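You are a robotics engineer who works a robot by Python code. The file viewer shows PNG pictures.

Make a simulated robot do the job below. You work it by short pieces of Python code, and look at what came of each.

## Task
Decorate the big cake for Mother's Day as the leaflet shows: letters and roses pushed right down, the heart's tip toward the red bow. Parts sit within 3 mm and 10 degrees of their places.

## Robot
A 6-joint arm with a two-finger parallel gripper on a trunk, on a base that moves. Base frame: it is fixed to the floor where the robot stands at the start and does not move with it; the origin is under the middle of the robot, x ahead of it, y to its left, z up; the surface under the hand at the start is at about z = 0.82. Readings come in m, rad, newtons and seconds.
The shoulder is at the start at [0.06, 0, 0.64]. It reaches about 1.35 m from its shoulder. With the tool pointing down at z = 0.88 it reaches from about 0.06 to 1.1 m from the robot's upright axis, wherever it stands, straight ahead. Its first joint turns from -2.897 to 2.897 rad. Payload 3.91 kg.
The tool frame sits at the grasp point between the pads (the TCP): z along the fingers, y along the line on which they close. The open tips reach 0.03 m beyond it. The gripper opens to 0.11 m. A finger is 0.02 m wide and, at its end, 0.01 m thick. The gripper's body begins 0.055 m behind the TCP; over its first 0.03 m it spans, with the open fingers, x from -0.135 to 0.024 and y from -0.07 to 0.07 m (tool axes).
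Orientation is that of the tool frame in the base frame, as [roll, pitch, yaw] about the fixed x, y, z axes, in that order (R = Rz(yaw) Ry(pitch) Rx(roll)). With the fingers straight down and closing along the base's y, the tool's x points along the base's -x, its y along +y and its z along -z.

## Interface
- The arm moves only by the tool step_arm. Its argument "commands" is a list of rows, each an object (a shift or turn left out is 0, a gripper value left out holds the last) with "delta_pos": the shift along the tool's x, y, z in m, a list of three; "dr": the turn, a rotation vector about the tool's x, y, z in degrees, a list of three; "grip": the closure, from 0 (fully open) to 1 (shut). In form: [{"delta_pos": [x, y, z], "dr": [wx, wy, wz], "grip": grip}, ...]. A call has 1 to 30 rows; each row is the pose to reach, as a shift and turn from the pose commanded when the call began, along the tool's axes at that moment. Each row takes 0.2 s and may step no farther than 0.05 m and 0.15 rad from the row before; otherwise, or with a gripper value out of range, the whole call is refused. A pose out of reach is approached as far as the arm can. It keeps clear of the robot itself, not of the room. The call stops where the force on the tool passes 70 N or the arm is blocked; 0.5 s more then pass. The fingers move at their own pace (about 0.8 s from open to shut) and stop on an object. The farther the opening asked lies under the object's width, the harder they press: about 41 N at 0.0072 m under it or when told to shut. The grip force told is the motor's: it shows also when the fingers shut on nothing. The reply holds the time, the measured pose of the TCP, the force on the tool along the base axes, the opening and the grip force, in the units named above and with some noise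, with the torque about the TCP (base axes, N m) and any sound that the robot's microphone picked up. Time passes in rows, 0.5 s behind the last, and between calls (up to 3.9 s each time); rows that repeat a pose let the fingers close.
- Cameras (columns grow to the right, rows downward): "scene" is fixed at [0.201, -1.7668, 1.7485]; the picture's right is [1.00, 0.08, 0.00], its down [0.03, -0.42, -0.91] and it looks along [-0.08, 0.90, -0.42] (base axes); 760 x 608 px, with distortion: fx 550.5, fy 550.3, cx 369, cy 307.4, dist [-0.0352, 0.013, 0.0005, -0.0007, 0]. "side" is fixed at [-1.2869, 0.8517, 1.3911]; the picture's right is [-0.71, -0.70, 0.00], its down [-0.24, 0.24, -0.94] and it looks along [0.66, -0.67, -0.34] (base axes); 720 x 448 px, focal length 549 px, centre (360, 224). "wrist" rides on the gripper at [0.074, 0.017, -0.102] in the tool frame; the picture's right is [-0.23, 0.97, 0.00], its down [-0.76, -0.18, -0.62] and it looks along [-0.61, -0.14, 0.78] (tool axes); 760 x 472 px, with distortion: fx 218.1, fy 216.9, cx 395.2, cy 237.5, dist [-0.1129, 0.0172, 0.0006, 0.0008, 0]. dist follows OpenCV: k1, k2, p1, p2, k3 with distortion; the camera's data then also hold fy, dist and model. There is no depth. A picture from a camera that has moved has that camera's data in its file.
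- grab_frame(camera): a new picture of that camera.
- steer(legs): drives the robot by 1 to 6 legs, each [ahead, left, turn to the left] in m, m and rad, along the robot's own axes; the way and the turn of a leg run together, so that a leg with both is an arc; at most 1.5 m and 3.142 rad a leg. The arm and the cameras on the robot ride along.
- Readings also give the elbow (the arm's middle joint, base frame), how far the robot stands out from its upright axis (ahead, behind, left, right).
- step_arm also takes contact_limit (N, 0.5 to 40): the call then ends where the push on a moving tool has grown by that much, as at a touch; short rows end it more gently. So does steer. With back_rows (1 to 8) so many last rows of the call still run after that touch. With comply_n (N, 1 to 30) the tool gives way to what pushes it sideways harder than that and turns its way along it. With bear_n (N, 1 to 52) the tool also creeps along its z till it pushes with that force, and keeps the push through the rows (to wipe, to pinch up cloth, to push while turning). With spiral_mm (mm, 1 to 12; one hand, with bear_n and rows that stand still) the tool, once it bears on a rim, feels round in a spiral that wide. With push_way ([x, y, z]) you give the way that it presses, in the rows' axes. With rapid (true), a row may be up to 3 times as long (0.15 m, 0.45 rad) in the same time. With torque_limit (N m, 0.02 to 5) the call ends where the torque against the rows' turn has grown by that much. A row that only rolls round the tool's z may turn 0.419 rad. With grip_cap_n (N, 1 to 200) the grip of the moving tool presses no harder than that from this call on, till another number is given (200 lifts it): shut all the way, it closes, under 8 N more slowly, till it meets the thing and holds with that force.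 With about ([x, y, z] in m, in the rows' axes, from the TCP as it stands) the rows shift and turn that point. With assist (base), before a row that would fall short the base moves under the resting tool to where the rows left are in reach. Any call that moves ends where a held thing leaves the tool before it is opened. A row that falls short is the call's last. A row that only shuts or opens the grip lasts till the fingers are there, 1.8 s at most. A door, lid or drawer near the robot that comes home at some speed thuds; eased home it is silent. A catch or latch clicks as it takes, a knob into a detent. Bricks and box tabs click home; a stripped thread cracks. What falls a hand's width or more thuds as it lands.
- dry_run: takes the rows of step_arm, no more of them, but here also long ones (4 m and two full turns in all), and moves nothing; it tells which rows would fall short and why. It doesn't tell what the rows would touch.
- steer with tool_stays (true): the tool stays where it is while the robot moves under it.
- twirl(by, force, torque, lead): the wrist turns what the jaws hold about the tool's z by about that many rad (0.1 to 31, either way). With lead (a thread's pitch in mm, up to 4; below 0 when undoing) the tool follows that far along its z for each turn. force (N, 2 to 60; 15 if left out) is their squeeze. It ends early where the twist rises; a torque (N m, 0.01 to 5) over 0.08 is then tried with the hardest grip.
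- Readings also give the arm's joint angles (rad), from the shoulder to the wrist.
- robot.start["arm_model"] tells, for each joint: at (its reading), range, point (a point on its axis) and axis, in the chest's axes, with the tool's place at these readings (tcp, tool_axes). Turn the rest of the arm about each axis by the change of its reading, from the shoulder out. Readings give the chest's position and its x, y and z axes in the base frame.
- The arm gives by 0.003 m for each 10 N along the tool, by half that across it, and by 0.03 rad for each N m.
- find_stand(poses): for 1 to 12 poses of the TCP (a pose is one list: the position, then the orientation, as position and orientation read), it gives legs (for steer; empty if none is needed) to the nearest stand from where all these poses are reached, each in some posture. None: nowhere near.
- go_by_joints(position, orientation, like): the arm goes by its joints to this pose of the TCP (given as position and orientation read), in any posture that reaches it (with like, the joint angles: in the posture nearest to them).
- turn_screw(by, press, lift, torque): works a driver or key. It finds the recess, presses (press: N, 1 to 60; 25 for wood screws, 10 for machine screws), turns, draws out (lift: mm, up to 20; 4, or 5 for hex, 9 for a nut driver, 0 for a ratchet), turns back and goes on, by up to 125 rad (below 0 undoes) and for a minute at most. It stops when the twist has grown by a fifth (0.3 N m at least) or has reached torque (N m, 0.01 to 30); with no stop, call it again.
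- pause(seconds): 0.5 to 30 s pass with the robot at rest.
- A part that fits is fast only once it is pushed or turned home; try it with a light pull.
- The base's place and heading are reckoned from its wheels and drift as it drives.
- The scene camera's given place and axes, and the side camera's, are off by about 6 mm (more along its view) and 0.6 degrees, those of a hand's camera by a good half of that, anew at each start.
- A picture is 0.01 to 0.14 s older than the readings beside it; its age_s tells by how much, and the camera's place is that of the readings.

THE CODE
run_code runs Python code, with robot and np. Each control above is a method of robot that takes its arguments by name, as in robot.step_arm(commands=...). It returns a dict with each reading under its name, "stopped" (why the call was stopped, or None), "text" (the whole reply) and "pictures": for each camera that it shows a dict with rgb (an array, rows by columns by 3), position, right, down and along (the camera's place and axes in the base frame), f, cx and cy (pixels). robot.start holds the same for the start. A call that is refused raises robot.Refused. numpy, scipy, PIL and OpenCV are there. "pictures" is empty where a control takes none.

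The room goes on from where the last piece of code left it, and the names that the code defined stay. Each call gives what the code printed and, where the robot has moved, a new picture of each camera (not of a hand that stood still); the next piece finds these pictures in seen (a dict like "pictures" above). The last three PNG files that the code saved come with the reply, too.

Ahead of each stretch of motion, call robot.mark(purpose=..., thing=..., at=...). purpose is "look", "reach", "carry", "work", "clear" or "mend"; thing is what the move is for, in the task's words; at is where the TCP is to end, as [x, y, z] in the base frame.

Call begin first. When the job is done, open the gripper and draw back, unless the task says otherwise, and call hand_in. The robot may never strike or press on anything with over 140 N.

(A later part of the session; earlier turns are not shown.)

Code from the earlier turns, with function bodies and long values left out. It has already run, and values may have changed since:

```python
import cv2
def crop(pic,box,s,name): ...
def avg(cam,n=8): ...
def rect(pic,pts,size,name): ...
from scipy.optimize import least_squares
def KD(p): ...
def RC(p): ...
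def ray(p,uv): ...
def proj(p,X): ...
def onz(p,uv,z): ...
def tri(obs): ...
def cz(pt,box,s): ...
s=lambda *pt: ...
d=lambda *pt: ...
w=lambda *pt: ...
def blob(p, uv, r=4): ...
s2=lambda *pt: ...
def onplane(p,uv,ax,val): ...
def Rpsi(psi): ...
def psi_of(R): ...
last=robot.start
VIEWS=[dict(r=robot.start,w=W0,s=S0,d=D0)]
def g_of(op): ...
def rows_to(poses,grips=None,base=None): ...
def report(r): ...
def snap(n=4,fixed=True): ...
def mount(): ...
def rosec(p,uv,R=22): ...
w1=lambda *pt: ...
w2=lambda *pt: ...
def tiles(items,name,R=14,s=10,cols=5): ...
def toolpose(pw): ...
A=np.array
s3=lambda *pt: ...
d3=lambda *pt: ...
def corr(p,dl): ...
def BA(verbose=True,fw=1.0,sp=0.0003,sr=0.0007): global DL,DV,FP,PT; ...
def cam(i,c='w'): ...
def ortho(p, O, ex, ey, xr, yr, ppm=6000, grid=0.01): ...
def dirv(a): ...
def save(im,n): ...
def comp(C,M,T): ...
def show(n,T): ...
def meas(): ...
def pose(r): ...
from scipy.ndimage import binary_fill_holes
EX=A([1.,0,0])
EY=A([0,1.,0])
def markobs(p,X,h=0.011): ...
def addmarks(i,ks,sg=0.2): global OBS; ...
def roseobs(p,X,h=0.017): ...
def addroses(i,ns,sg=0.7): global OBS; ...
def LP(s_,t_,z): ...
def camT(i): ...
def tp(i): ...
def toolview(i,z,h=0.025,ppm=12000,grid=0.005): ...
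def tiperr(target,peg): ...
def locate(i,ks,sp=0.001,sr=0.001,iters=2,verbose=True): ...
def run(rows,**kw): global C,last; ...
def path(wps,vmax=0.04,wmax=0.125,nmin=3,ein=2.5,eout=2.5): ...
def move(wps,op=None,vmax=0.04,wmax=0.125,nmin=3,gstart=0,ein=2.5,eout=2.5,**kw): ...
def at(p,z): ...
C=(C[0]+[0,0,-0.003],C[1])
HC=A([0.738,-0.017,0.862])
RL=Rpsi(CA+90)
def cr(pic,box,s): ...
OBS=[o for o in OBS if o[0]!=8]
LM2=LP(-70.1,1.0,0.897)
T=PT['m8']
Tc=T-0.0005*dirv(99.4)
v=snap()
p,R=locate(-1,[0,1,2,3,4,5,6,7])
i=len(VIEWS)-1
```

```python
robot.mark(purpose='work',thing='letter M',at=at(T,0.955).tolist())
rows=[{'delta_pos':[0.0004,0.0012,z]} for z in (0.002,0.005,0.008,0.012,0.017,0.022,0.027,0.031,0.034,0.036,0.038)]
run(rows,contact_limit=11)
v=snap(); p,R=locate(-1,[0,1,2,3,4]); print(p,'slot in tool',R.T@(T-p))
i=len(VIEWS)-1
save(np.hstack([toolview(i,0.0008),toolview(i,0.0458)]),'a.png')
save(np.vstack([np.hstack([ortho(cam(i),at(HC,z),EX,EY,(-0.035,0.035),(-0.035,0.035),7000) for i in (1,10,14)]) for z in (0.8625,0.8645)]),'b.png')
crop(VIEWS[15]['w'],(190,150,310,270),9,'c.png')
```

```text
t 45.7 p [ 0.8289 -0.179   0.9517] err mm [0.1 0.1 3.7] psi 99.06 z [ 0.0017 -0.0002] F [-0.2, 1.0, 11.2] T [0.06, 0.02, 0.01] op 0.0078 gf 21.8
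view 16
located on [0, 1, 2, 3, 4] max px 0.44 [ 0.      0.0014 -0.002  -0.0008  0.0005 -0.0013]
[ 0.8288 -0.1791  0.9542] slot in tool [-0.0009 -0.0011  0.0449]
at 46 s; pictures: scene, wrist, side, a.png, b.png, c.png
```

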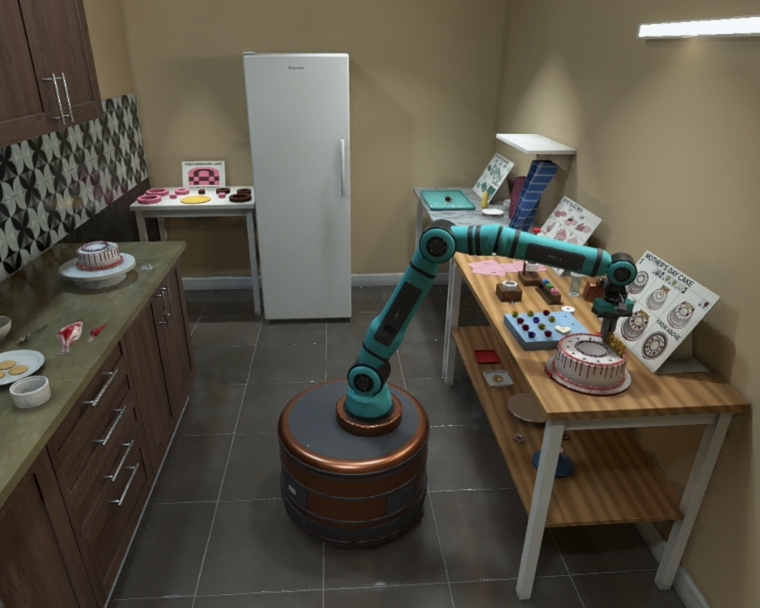

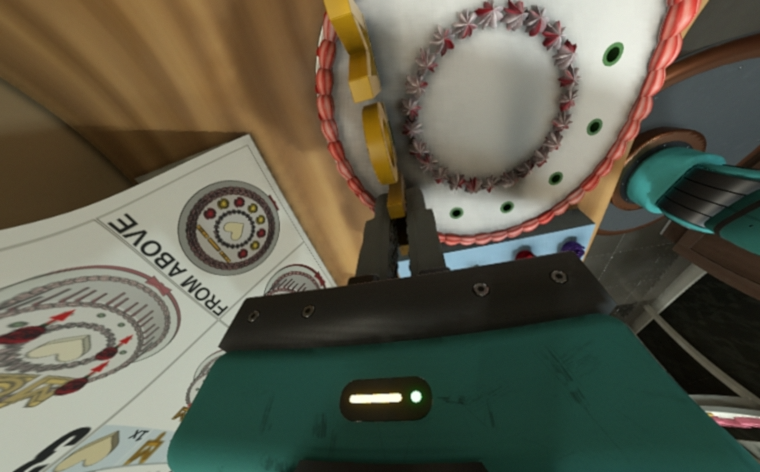

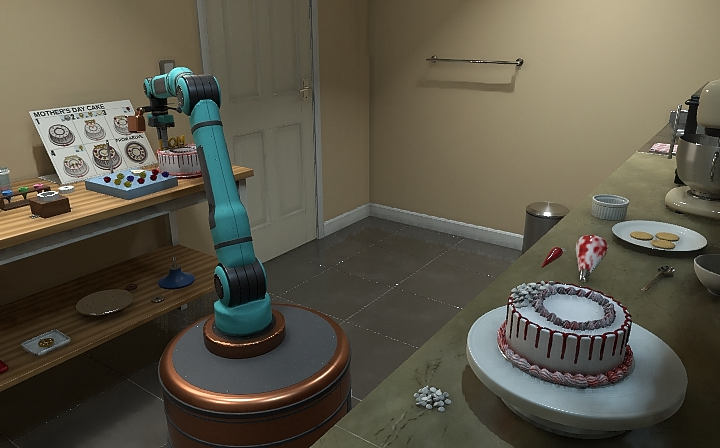

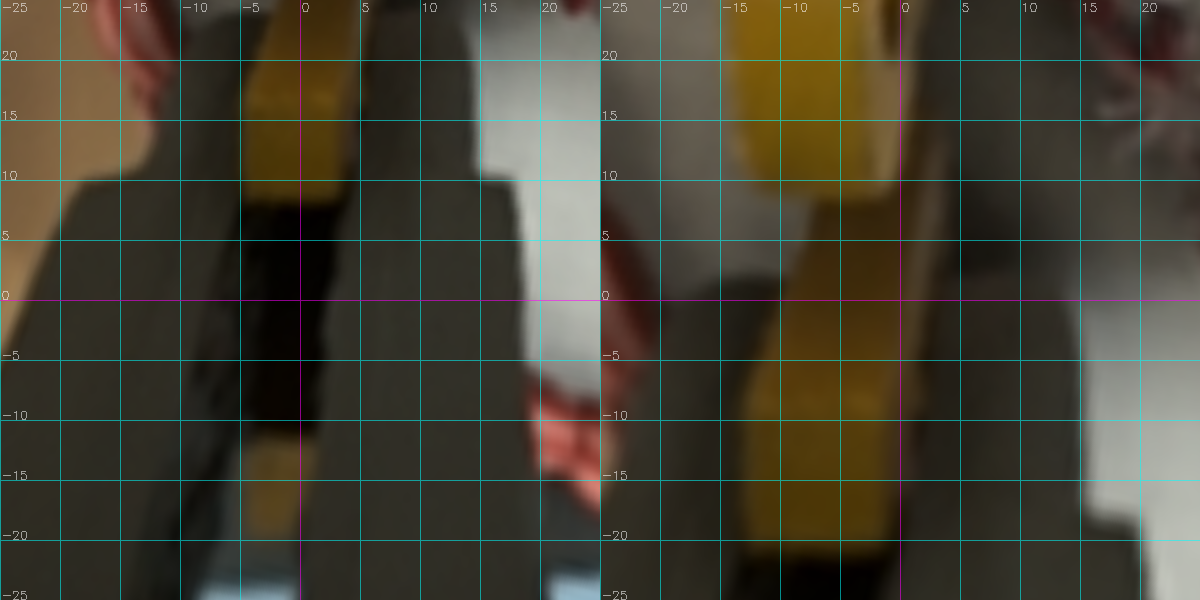

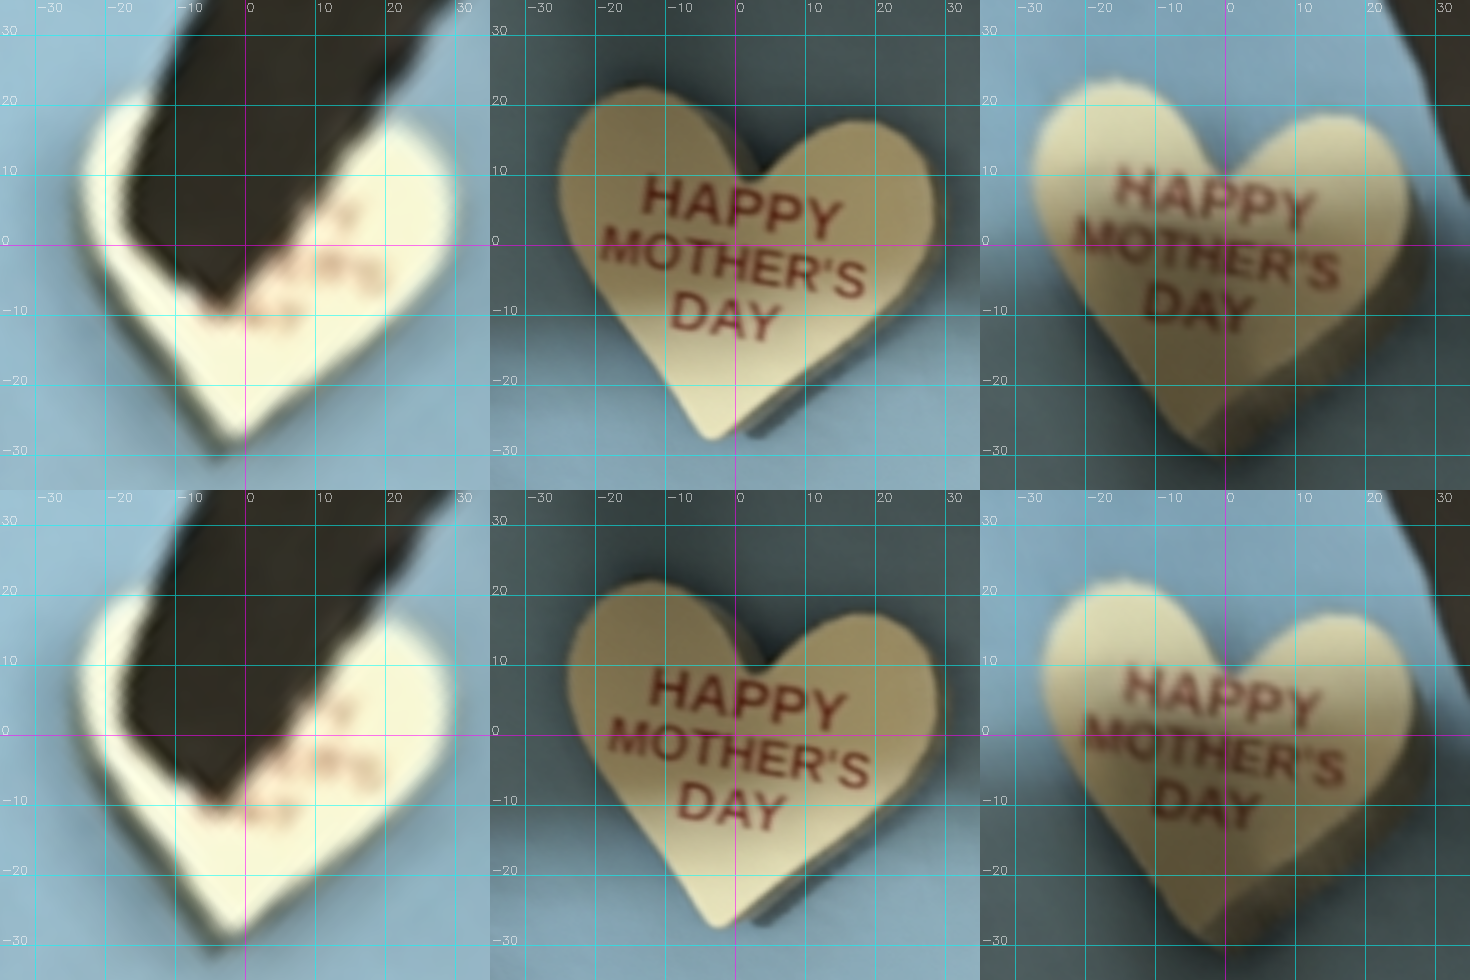

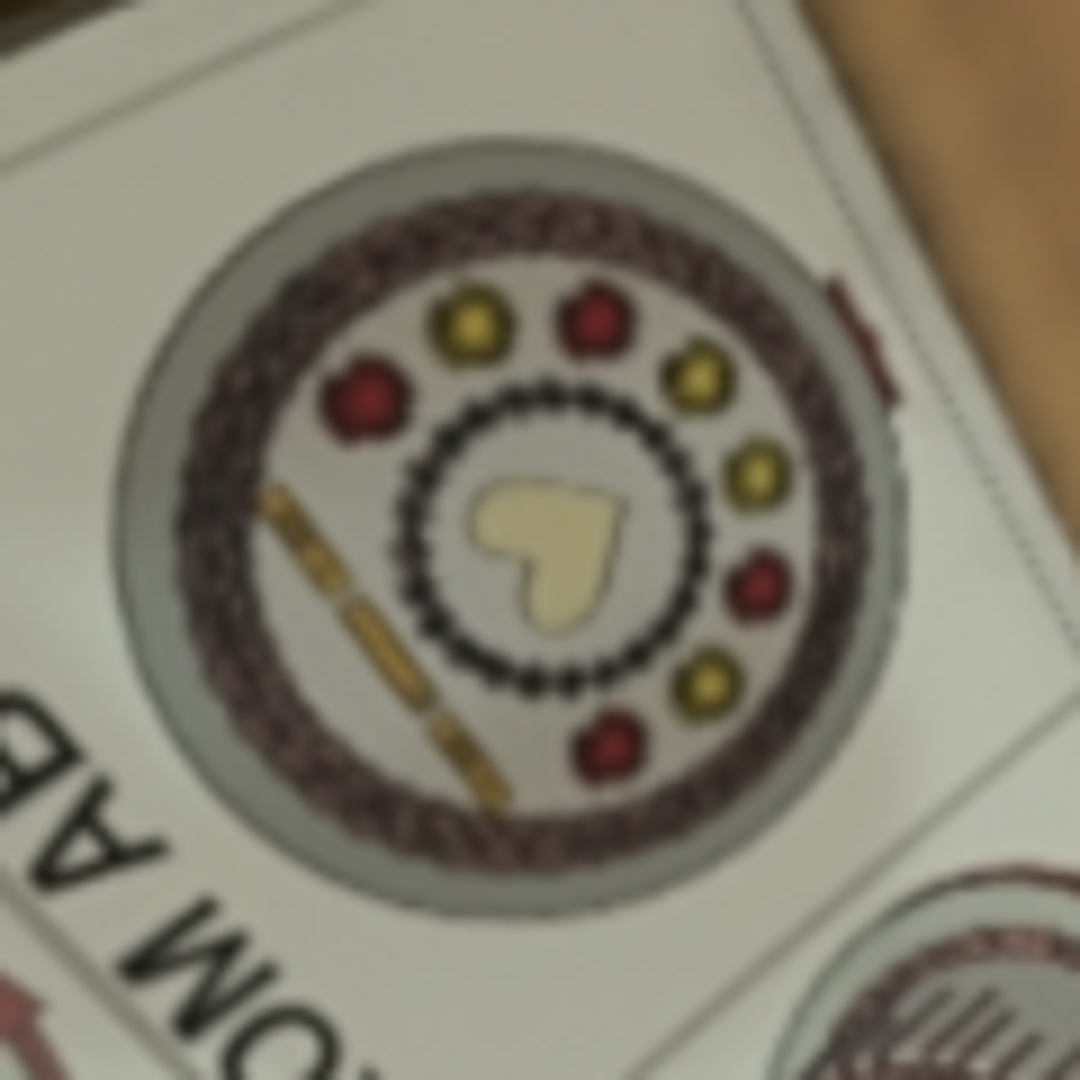

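```python
robot.mark(purpose='clear',thing='letter M',at=at(T,1.0).tolist())
run([{'delta_pos':[0,0,-0.004]},{'delta_pos':[0,0,-0.0058]},{'delta_pos':[0,0,-0.0058],'grip':g_of(0.023)}])
v=snap(); p,R=locate(-1,[0,1,2,3,4]); print(p,'slot in tool',R.T@(T-p))
M8=A([PT['m%d'%k] for k in range(8)])
sol=least_squares(lambda x: np.linalg.norm(M8[:,:2]-x[:2],axis=1)-x[2],[0.77,-0.23,0.07])
ZC=M8[:,2].mean(); CC=at(sol.x,ZC)
dd=sum(M8[k]-M8[7-k] for k in range(4))+PT['m8']-PT['m10']; CA=np.degrees(np.arctan2(dd[1],dd[0]))-90; print(CC,sol.x[2],CA)
loc=np.c_[(M8-CC)@dirv(CA-90),(M8-CC)@dirv(CA)]*1000; print(loc)
def und(p,uv):
    K,D=KD(p); return cv2.undistortPointsIter(np.array(uv,float).reshape(-1,1,2),K,D,None,None,(3,100,1e-10)).reshape(-1,2)
def leaf(p,uv,S=4,h=110):
    K,D=KD(p); x=und(p,uv)
    for it in range(3):
        H,_=cv2.findHomography(loc,x)
        X,Y=np.meshgrid(np.arange(-h,h,1/S),np.arange(h,-h,-1/S))
        q=cv2.perspectiveTransform(np.dstack([X,Y]).reshape(-1,1,2),H).reshape(-1,2)
        r2=(q**2).sum(1);k=1+D[0]*r2+D[1]*r2*r2;a,b=q.T
        u=K[0,0]*(a*k+2*D[2]*a*b+D[3]*(r2+2*a*a))+K[0,2]; v=K[1,1]*(b*k+D[2]*(r2+2*b*b)+2*D[3]*a*b)+K[1,2]
        im=cv2.remap(p['rgb'],u.reshape(X.shape).astype('f4'),v.reshape(X.shape).astype('f4'),cv2.INTER_CUBIC)
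        cs=[]
        for c in loc:
            rr=np.hypot(X-c[0],Y-c[1]); B=im[...,2].astype(float); bg=np.median(B[(rr>15)&(rr<17)]); m=(B<0.6*bg)&(rr<16)
            cs.append([X[m].mean(),Y[m].mean()])
        x=cv2.perspectiveTransform(A(cs).reshape(-1,1,2),H).reshape(-1,2)
    print(np.abs(A(cs)-loc).max())
    f=im.astype(float); yv=f[...,0]-f[...,2]; rr=np.hypot(X,Y)
    m=(yv>(np.median(yv[rr<6])+np.median(yv[(rr>33)&(rr<35)]))/2)&(rr<34)
    print('heart x',X[m].min(),X[m].max(),'y',Y[m].min(),Y[m].max(),'centroid',X[m].mean(),Y[m].mean(),'notch',Y[m&(abs(X)<0.3)].max())
    m=(f[...,1]<0.55*np.median(f[...,1][(rr>33)&(rr<35)]))&(rr>35)&(rr<52)
    print('ring',least_squares(lambda c:np.hypot(X[m]-c[0],Y[m]-c[1])-c[2],[0,0,44]).x)
    im=im.copy()
    for g in range(-100,101,10):
        c=int((g+h)*S); im[c,::3]=(0,255,255) if g else (255,0,255); im[::3,c]=(0,255,255) if g else (255,0,255)
    return im
uv=[cz(a,(190,150),9) for a in [(608,747),(707,684),(758,585),(757,475),(700,378),(597,320),(472,326),(366,399)]]
a=leaf(VIEWS[15]['w'],uv,3.5)
b=leaf(VIEWS[16]['w'],[(242,256),(255,248),(262,236),(261,222),(253,209),(240,202),(224,203),(209,213)],3.5)
save(np.hstack([a,b]),'a.png')
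save(np.hstack([cr(VIEWS[i]['d'],(150,125,195,185),8) for i in (0,15,16,17)]),'b.png')
```

```text
t 46.6 p [ 0.828  -0.1804  0.9528] err mm [-0.8 -1.4 -1. ] psi 99.13 z [-0.0034  0.0033] F [1.1, 0.3, -0.2] T [-0.02, -0.01, -0.01] op 0.0224 gf 0.0
view 17
located on [1, 2, 3, 4] max px 0.28 [-0.0012  0.0011 -0.0009 -0.0004  0.0001 -0.0004]
[ 0.8291 -0.1804  0.954 ] slot in tool [-0.002  -0.0012  0.0446]
[ 0.7737 -0.2308  0.9093] 0.07229987634187623 9.414416230249614
[[-67.8941  24.8365]
 [-70.8889 -14.3129]
 [-52.9181 -49.1665]
 [-19.529  -69.6745]
 [ 19.6018 -69.6372]
 [ 52.9675 -49.0919]
 [ 70.8776 -14.321 ]
 [ 67.9218  24.8361]]
0.2631545905263053
heart x -25.142857142855334 24.571428571431454 y -21.714285714288508 20.285714285712373 centroid -0.11389712409527422 2.1831733748699858 notch 12.571428571426495
ring [-0.4413 -0.6406 46.8557]
0.2225450127864459
heart x -25.714285714283918 24.285714285717148 y -22.000000000002814 20.571428571426665 centroid -0.5463676311110608 2.198645046100375 notch 12.571428571426495
ring [-0.4962 -0.573  46.8753]
at 47 s; pictures: scene, wrist, side, a.png, b.png
```

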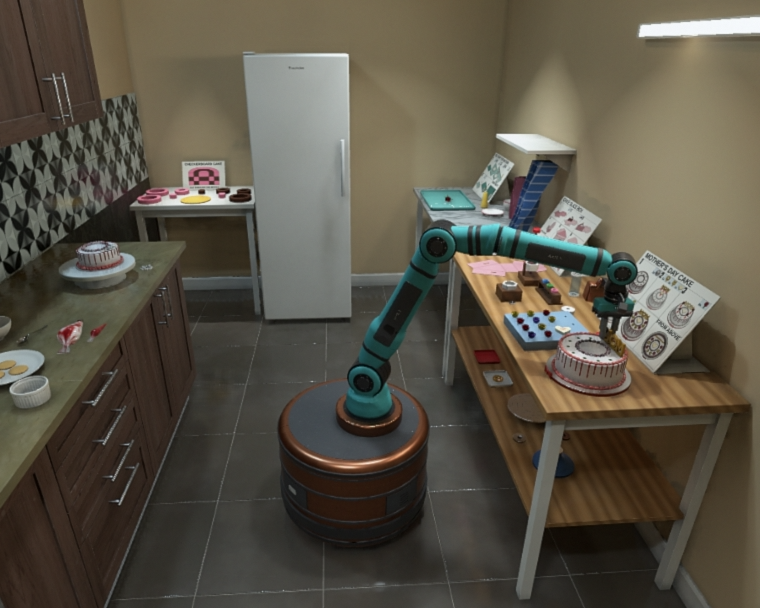

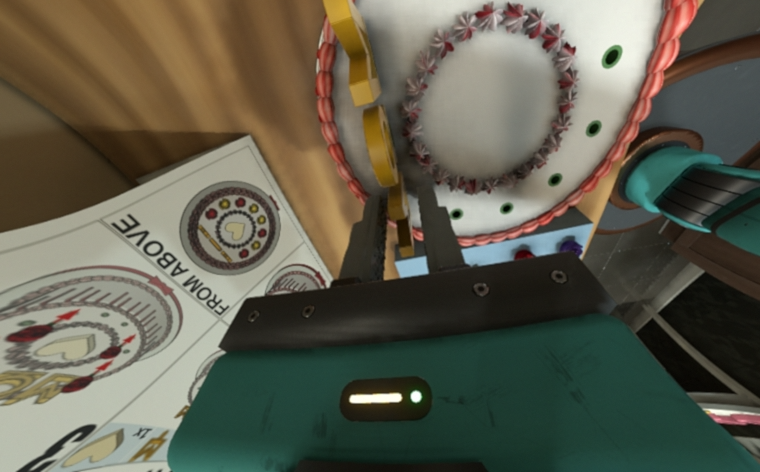

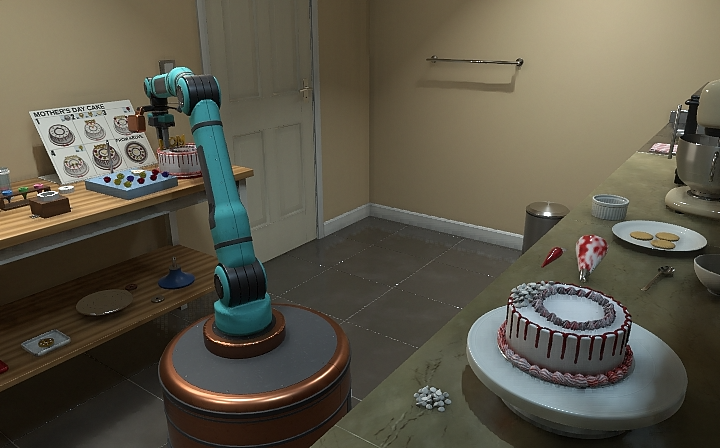

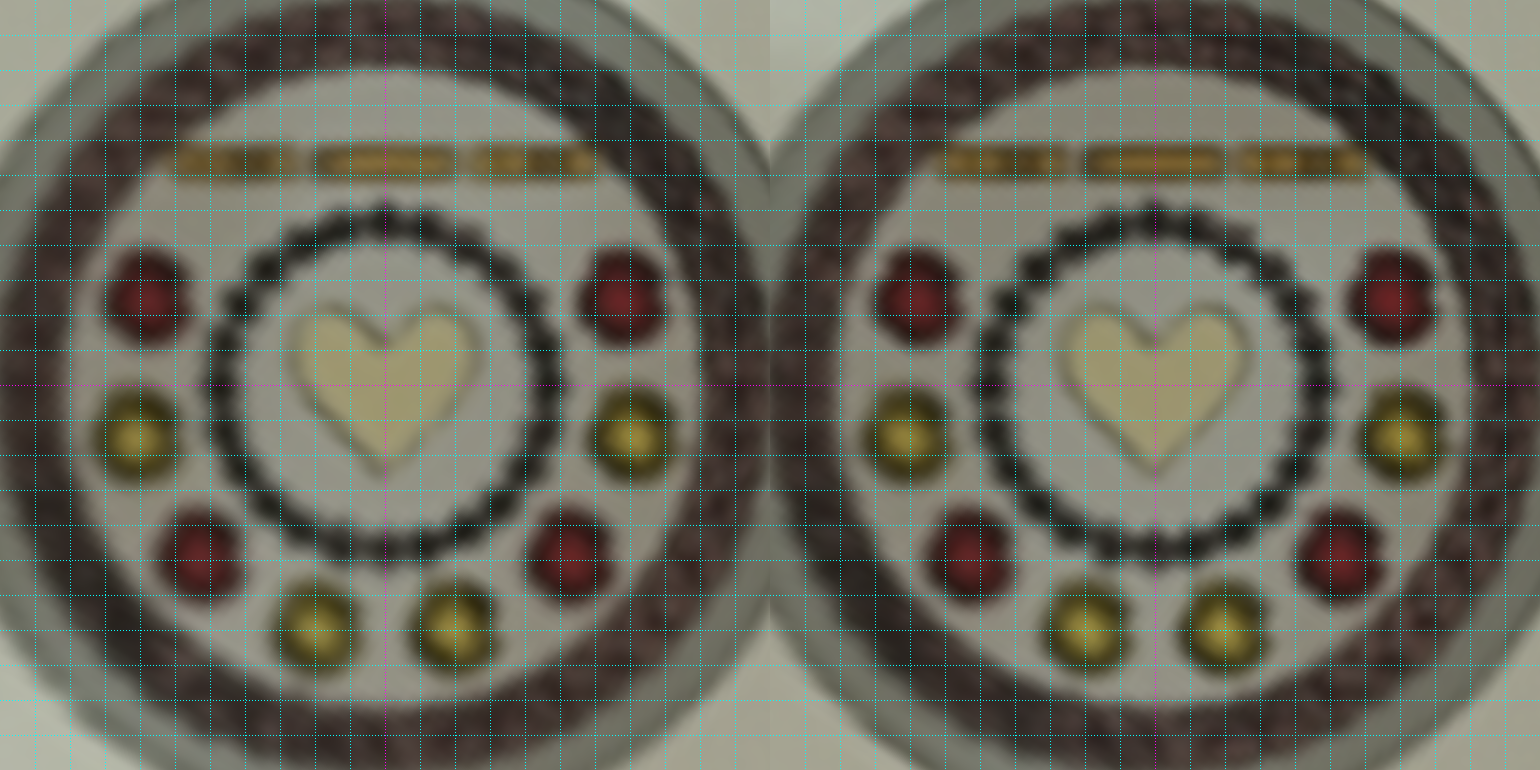

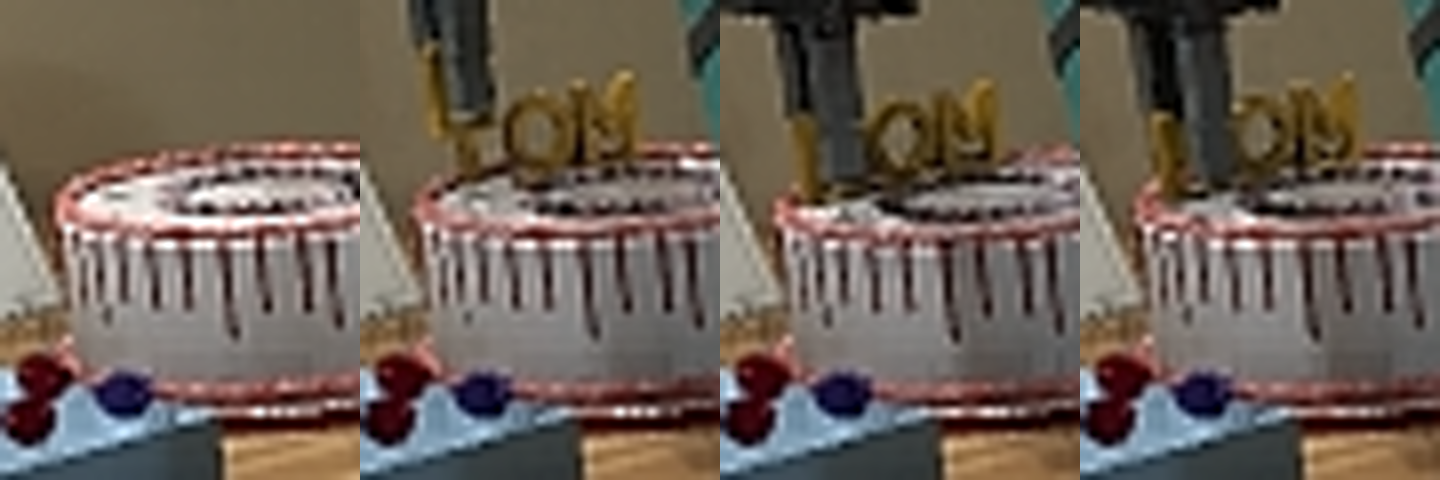

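```python
def heartfit(p,c,z,name=None):
    ppm=8000;h=0.04
    im=ortho(p,at(c,z),EX,EY,(-h,h),(-h,h),ppm,0); f=im.astype(float)
    m=((f[...,0]>1.15*f[...,2])&(f[...,0]>85)).astype(np.uint8); m=cv2.morphologyEx(m,cv2.MORPH_CLOSE,np.ones((9,9)))
    m=binary_fill_holes(m).astype(np.uint8); k,L=cv2.connectedComponents(m); m=L==L[len(L)//2,len(L)//2]
    cs=cv2.findContours(m.astype(np.uint8),cv2.RETR_EXTERNAL,cv2.CHAIN_APPROX_NONE)[0][0]
    if name: save(cv2.drawContours(im.copy(),[cs],-1,(255,0,255),1),name)
    cs=cs[:,0]; Q=np.c_[cs[:,0]/ppm-h,h-cs[:,1]/ppm]+c[:2]
    yy,xx=np.nonzero(m); g=A([xx.mean()/ppm-h,h-yy.mean()/ppm])+c[:2]
    from scipy.spatial import cKDTree
    tr=cKDTree(Q); best=[]
    for a in np.arange(60,100,0.2):
        n=dirv(a+90)[:2]; best.append((tr.query(Q-2*np.outer((Q-g)@n,n))[0].mean(),a))
    a=min(best)[1]; u=(Q-g)@dirv(a)[:2]; w_=(Q-g)@dirv(a+90)[:2]
    mid=(u.max()+u.min())/2
    print('ang',a,'centroid',g,'len',u.min(),u.max(),'wid',w_.min(),w_.max(),'widest at',u[abs(w_)>abs(w_).max()-0.0005].mean()-mid,'notch',u[abs(w_)<0.0004].max()-mid)
    return a,at(g+mid*dirv(a)[:2],z),np.c_[u-mid,w_]
HA,HB,HOUT=heartfit(cam(10),HC,0.8637,'a.png'); print(HB)
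for i in (1,2,10): print(i,proj(cam(i),HB))
print(tri([(cam(1),proj(cam(1),at(HC,0.8625)+[-0.0015,-0.0275,0])),(cam(10),proj(cam(10),at(HC,0.8625)+[-0.0035,-0.0278,0]))]))
```

```text
ang 82.20000000000032 centroid [ 0.7395 -0.0171] len -0.027400054370273444 0.020088014388265067 wid -0.027467336476275594 0.027256174445108545 widest at 0.00914081952296272 notch 0.012720216865754261
[ 0.739  -0.0207  0.8637]
1 [430.6264 189.3188]
2 [449.7423  -6.0264]
10 [503.2389  88.0383]
(array([ 0.7357, -0.0449,  0.8646]), [array([0.3, 0.1]), array([-0.4, -1. ])])
at 47 s; pictures: a.png
```

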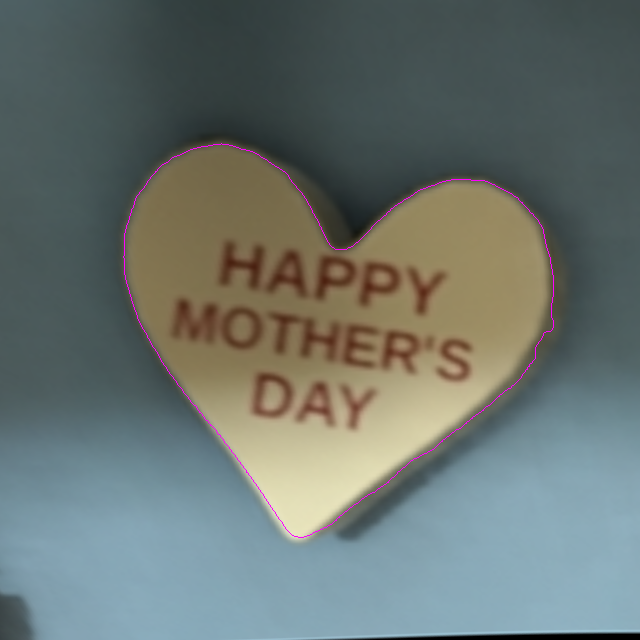

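```python
HA=81.6
HG=at(HB+0.0045*dirv(HA),0.891)
robot.mark(purpose='reach',thing='heart',at=at(HG,0.887).tolist())
move([(at(C[0],0.995),C[1]),([0.79,-0.10,0.995],Rpsi(91)),(at(HG,0.935),Rpsi(HA)),(HG,Rpsi(HA))],op=0.069,gstart=5,ein=5,eout=7)
v=snap(); i=len(VIEWS)-1
save(toolview(i,tp(i)[0][2]-0.8637,h=0.045,ppm=10000),'a.png')
crop(v['d'],(100,110,220,195),10,'c.png')
```

```text
t 50.2 p [ 0.7391 -0.0155  0.8916] err mm [-0.5  0.7  0.6] psi 81.51 z [-0.004 -0.001] F [-0.2, -0.9, -0.4] T [-0.03, -0.02, 0.02] op 0.0692 gf 0.0
view 18
at 50 s; pictures: scene, wrist, side, a.png, c.png
```

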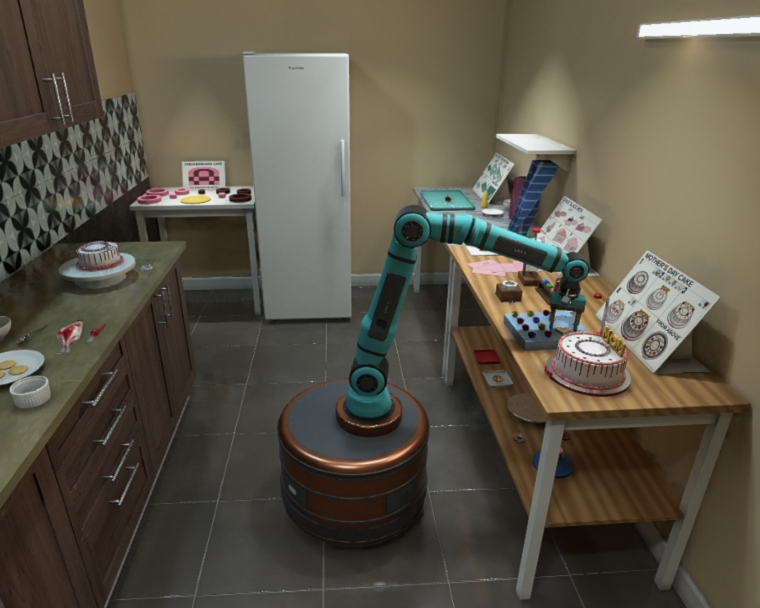

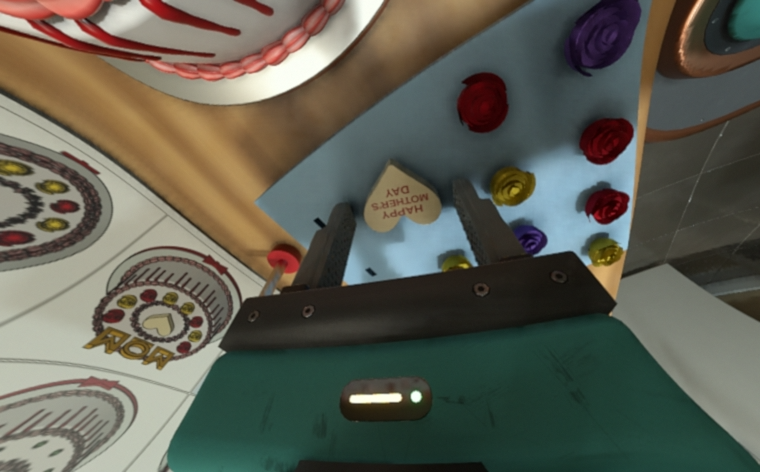

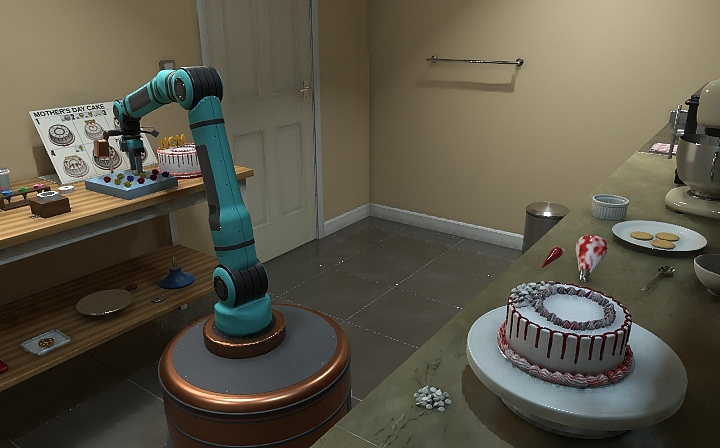

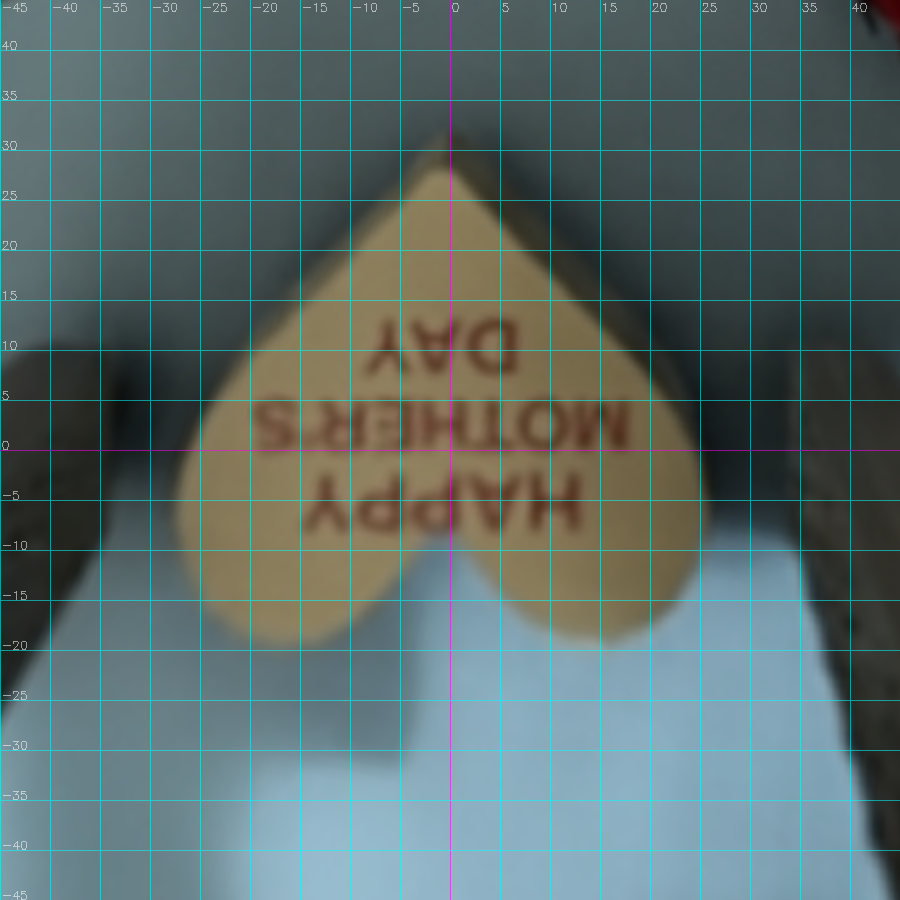

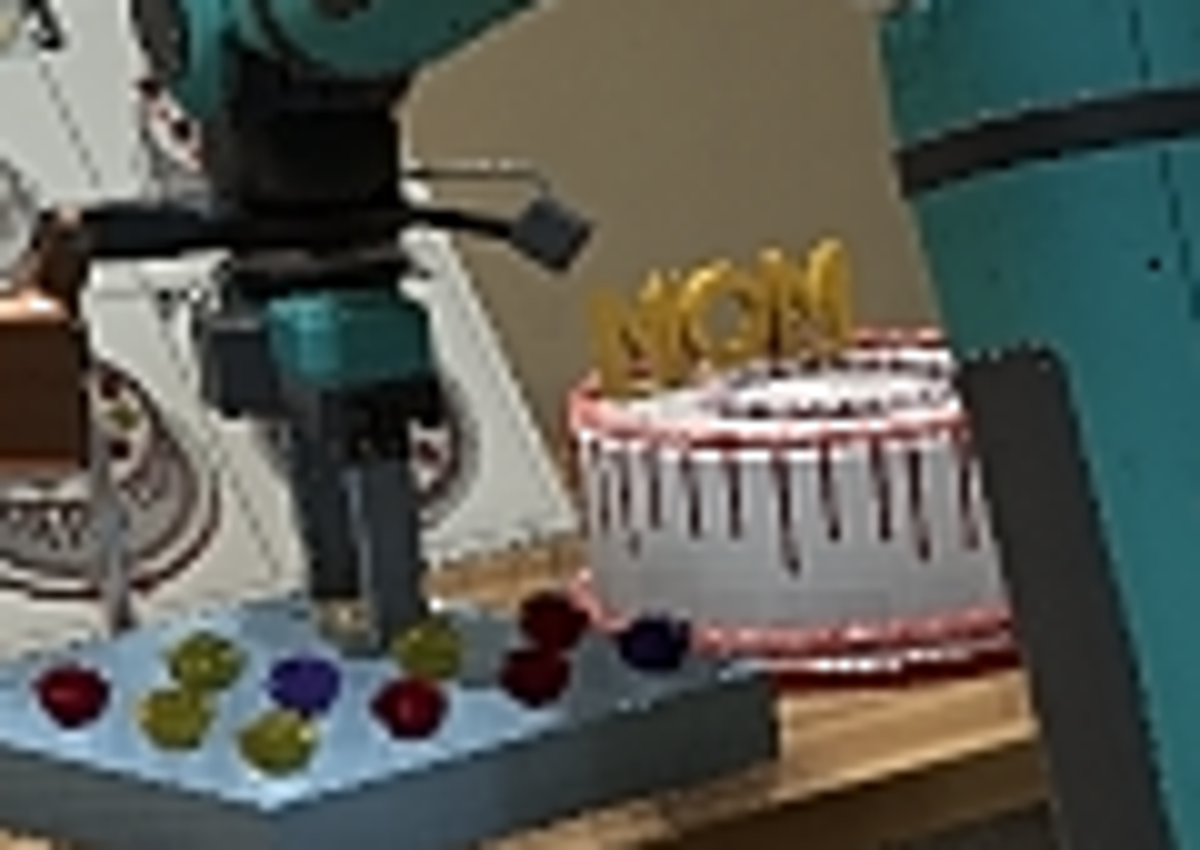

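```python
dp=[-0.0015,-0.0005,0.0047]
run([{'delta_pos':dp},{'delta_pos':dp},{'delta_pos':dp,'grip':1.0}],grip_cap_n=10)
v=snap(fixed=False); i=len(VIEWS)-1; ZH=tp(i)[0][2]-0.8637
a=toolview(i,ZH,h=0.038,ppm=10000)
assert 0.048<last['opening']<0.056
RH=Rpsi(CA); HT=CC+0.003*dirv(CA)
robot.mark(purpose='carry',thing='heart',at=at(HT,0.9426).tolist())
move([(at(C[0],0.94),C[1]),([0.75,-0.10,0.982],Rpsi(52)),(at(HT,0.978),RH),(at(HT,0.951),RH)],ein=4,eout=6)
v=snap(); i=len(VIEWS)-1; p,R=locate(-1,range(8)); print(p,ZH,'centre in tool',R.T@(CC-p),psi_of(R))
save(np.hstack([a,toolview(i,ZH,h=0.038,ppm=10000)]),'a.png')
crop(v['w'],(220,40,600,300),4,'b.png')
```

```text
t 52.3 p [ 0.7392 -0.0156  0.8868] err mm [-1.2 -0.8  0.5] psi 81.46 z [-0.0011 -0.0025] F [-0.3, -0.2, 0.8] T [0.01, 0.01, -0.04] op 0.0518 gf 11.1
   > mean force: [0.15, -0.07, 0.09]
view 19
t 56.8 p [ 0.7761 -0.2295  0.9524] err mm [-0.5  0.9  1.4] psi 9.67 z [0.0002 0.0043] F [0.2, -0.4, 0.5] T [-0.02, 0.01, -0.01] op 0.0518 gf 10.5
view 20
located on [0, 1, 2, 3, 4, 5, 6] max px 0.55 [ 0.0009 -0.0005 -0.0002  0.     -0.0011  0.0018]
[ 0.7755 -0.2285  0.9523] 0.023492202479642788 centre in tool [ 0.0023 -0.0022  0.043 ] 9.547361040171554
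at 57 s; pictures: scene, wrist, side, a.png, b.png
```

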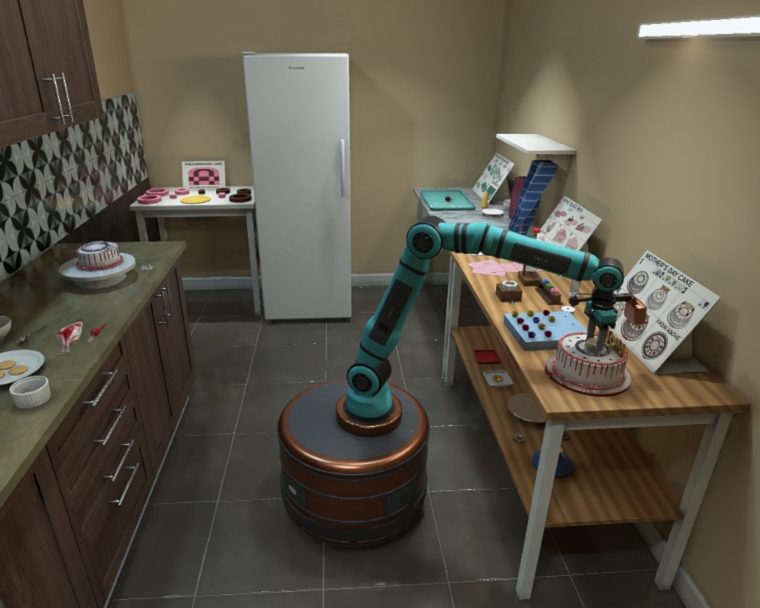

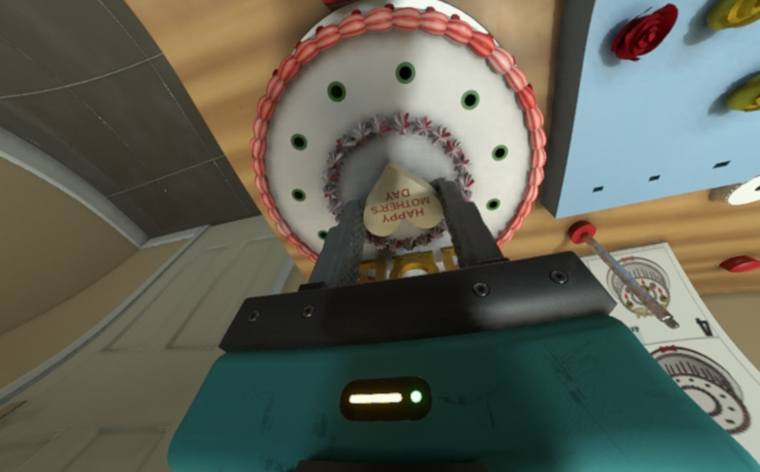

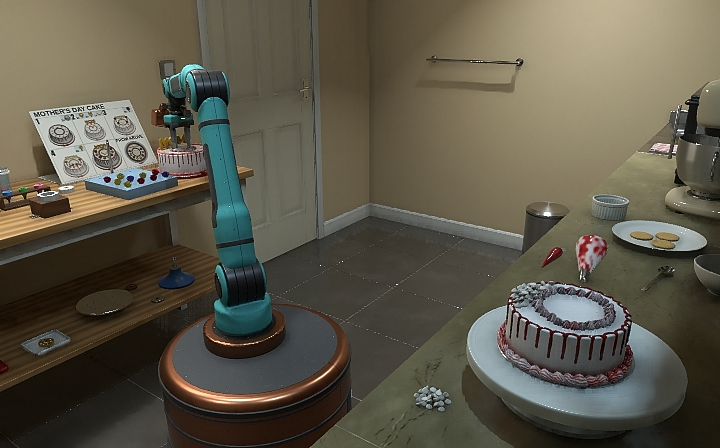

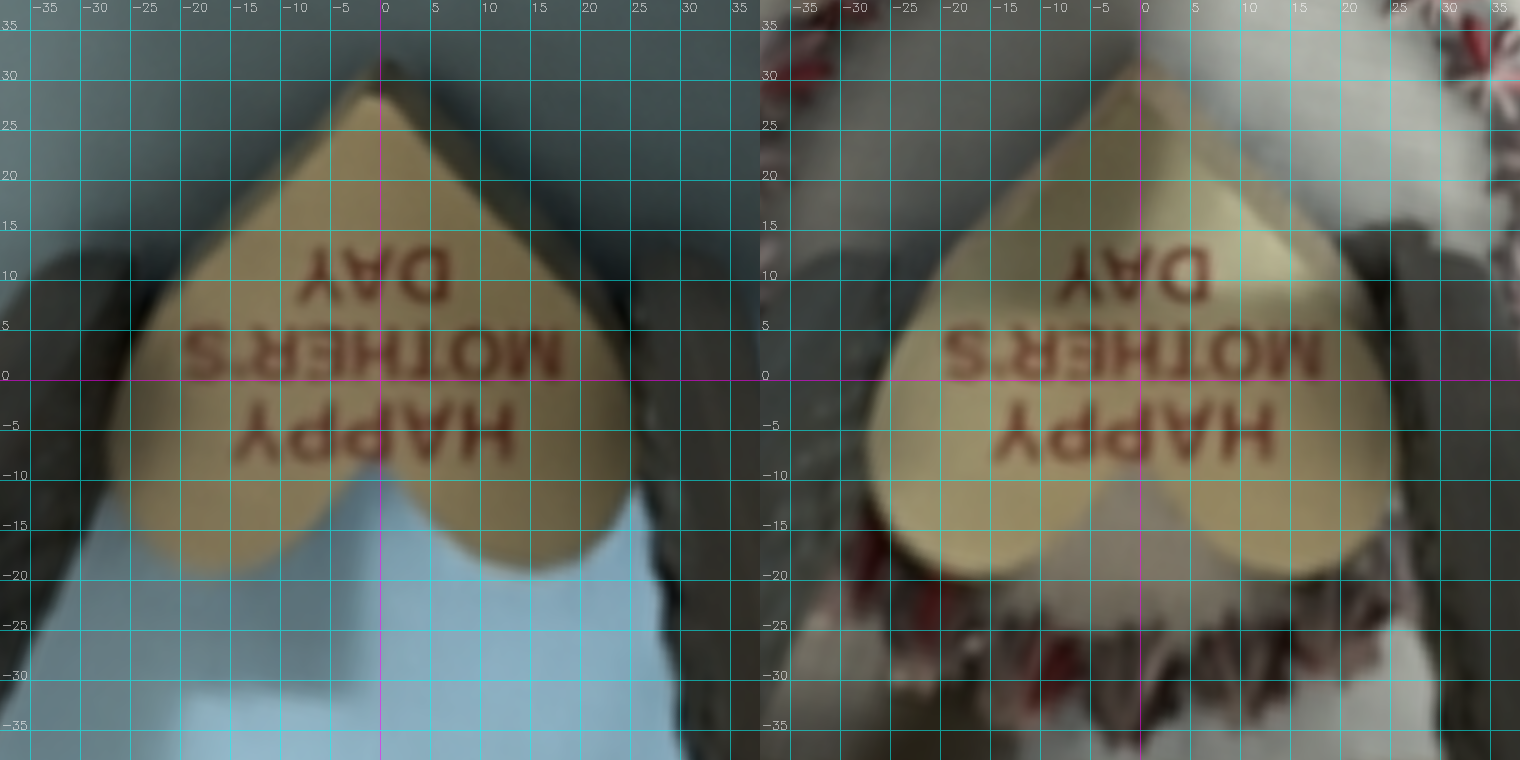

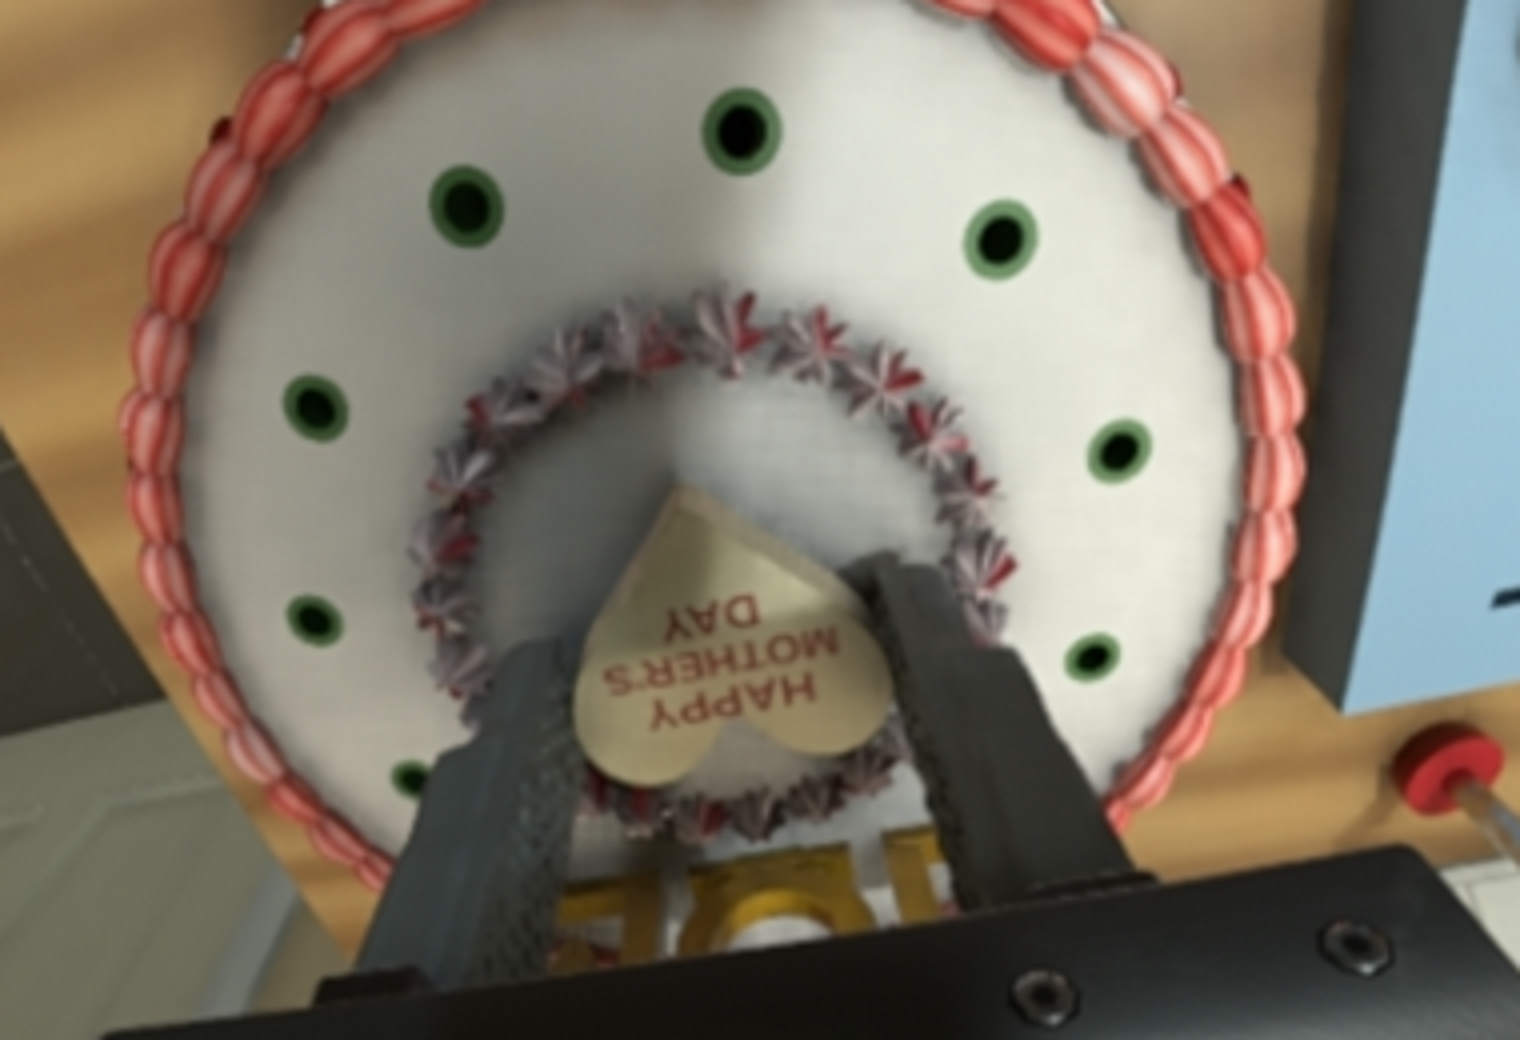

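```python
p,R=locate(-1,range(6)); e=R.T@(CC-p); print(e)
sh=e[:2]+[0.0007,0]-A([0.00455,-0.0008]); dz=e[2]-0.0335; print(sh,dz)
run([{'delta_pos':[sh[0],sh[1],z]} for z in (0.003,0.006,dz-0.0015,dz,dz+0.0008)],contact_limit=3)
v=snap(fixed=False); i=len(VIEWS)-1; p,R=locate(-1,range(6)); print(p,'centre in tool',R.T@(CC-p),psi_of(R))
save(ortho(cam(i),CC+[0,0,0.0102],dirv(CA-90),dirv(CA),(-0.055,0.055),(-0.055,0.055),8000,0.01),'a.png')
```

```text
located on [0, 1, 2, 3, 4, 5] max px 0.55 [ 0.0009 -0.0005 -0.0002  0.0001 -0.0011  0.0023]
[ 0.0023 -0.0022  0.043 ]
[-0.0016 -0.0014] 0.009460215818295363
t 58.0 p [ 0.7772 -0.2311  0.9423] err mm [-1.2  0.3  1.6] psi 9.53 z [-0.0002  0.005 ] F [0.3, -0.2, -0.1] T [-0.04, -0.01, 0.03] op 0.0518 gf 10.8
view 21
located on [0, 1, 2, 3, 4, 5] max px 0.49 [ 0.0006 -0.0004  0.0002  0.0001 -0.0007  0.0007]
[ 0.7771 -0.2307  0.9422] centre in tool [0.0034 0.0003 0.0329] 9.473261071336474
at 58 s; pictures: scene, wrist, side, a.png
```

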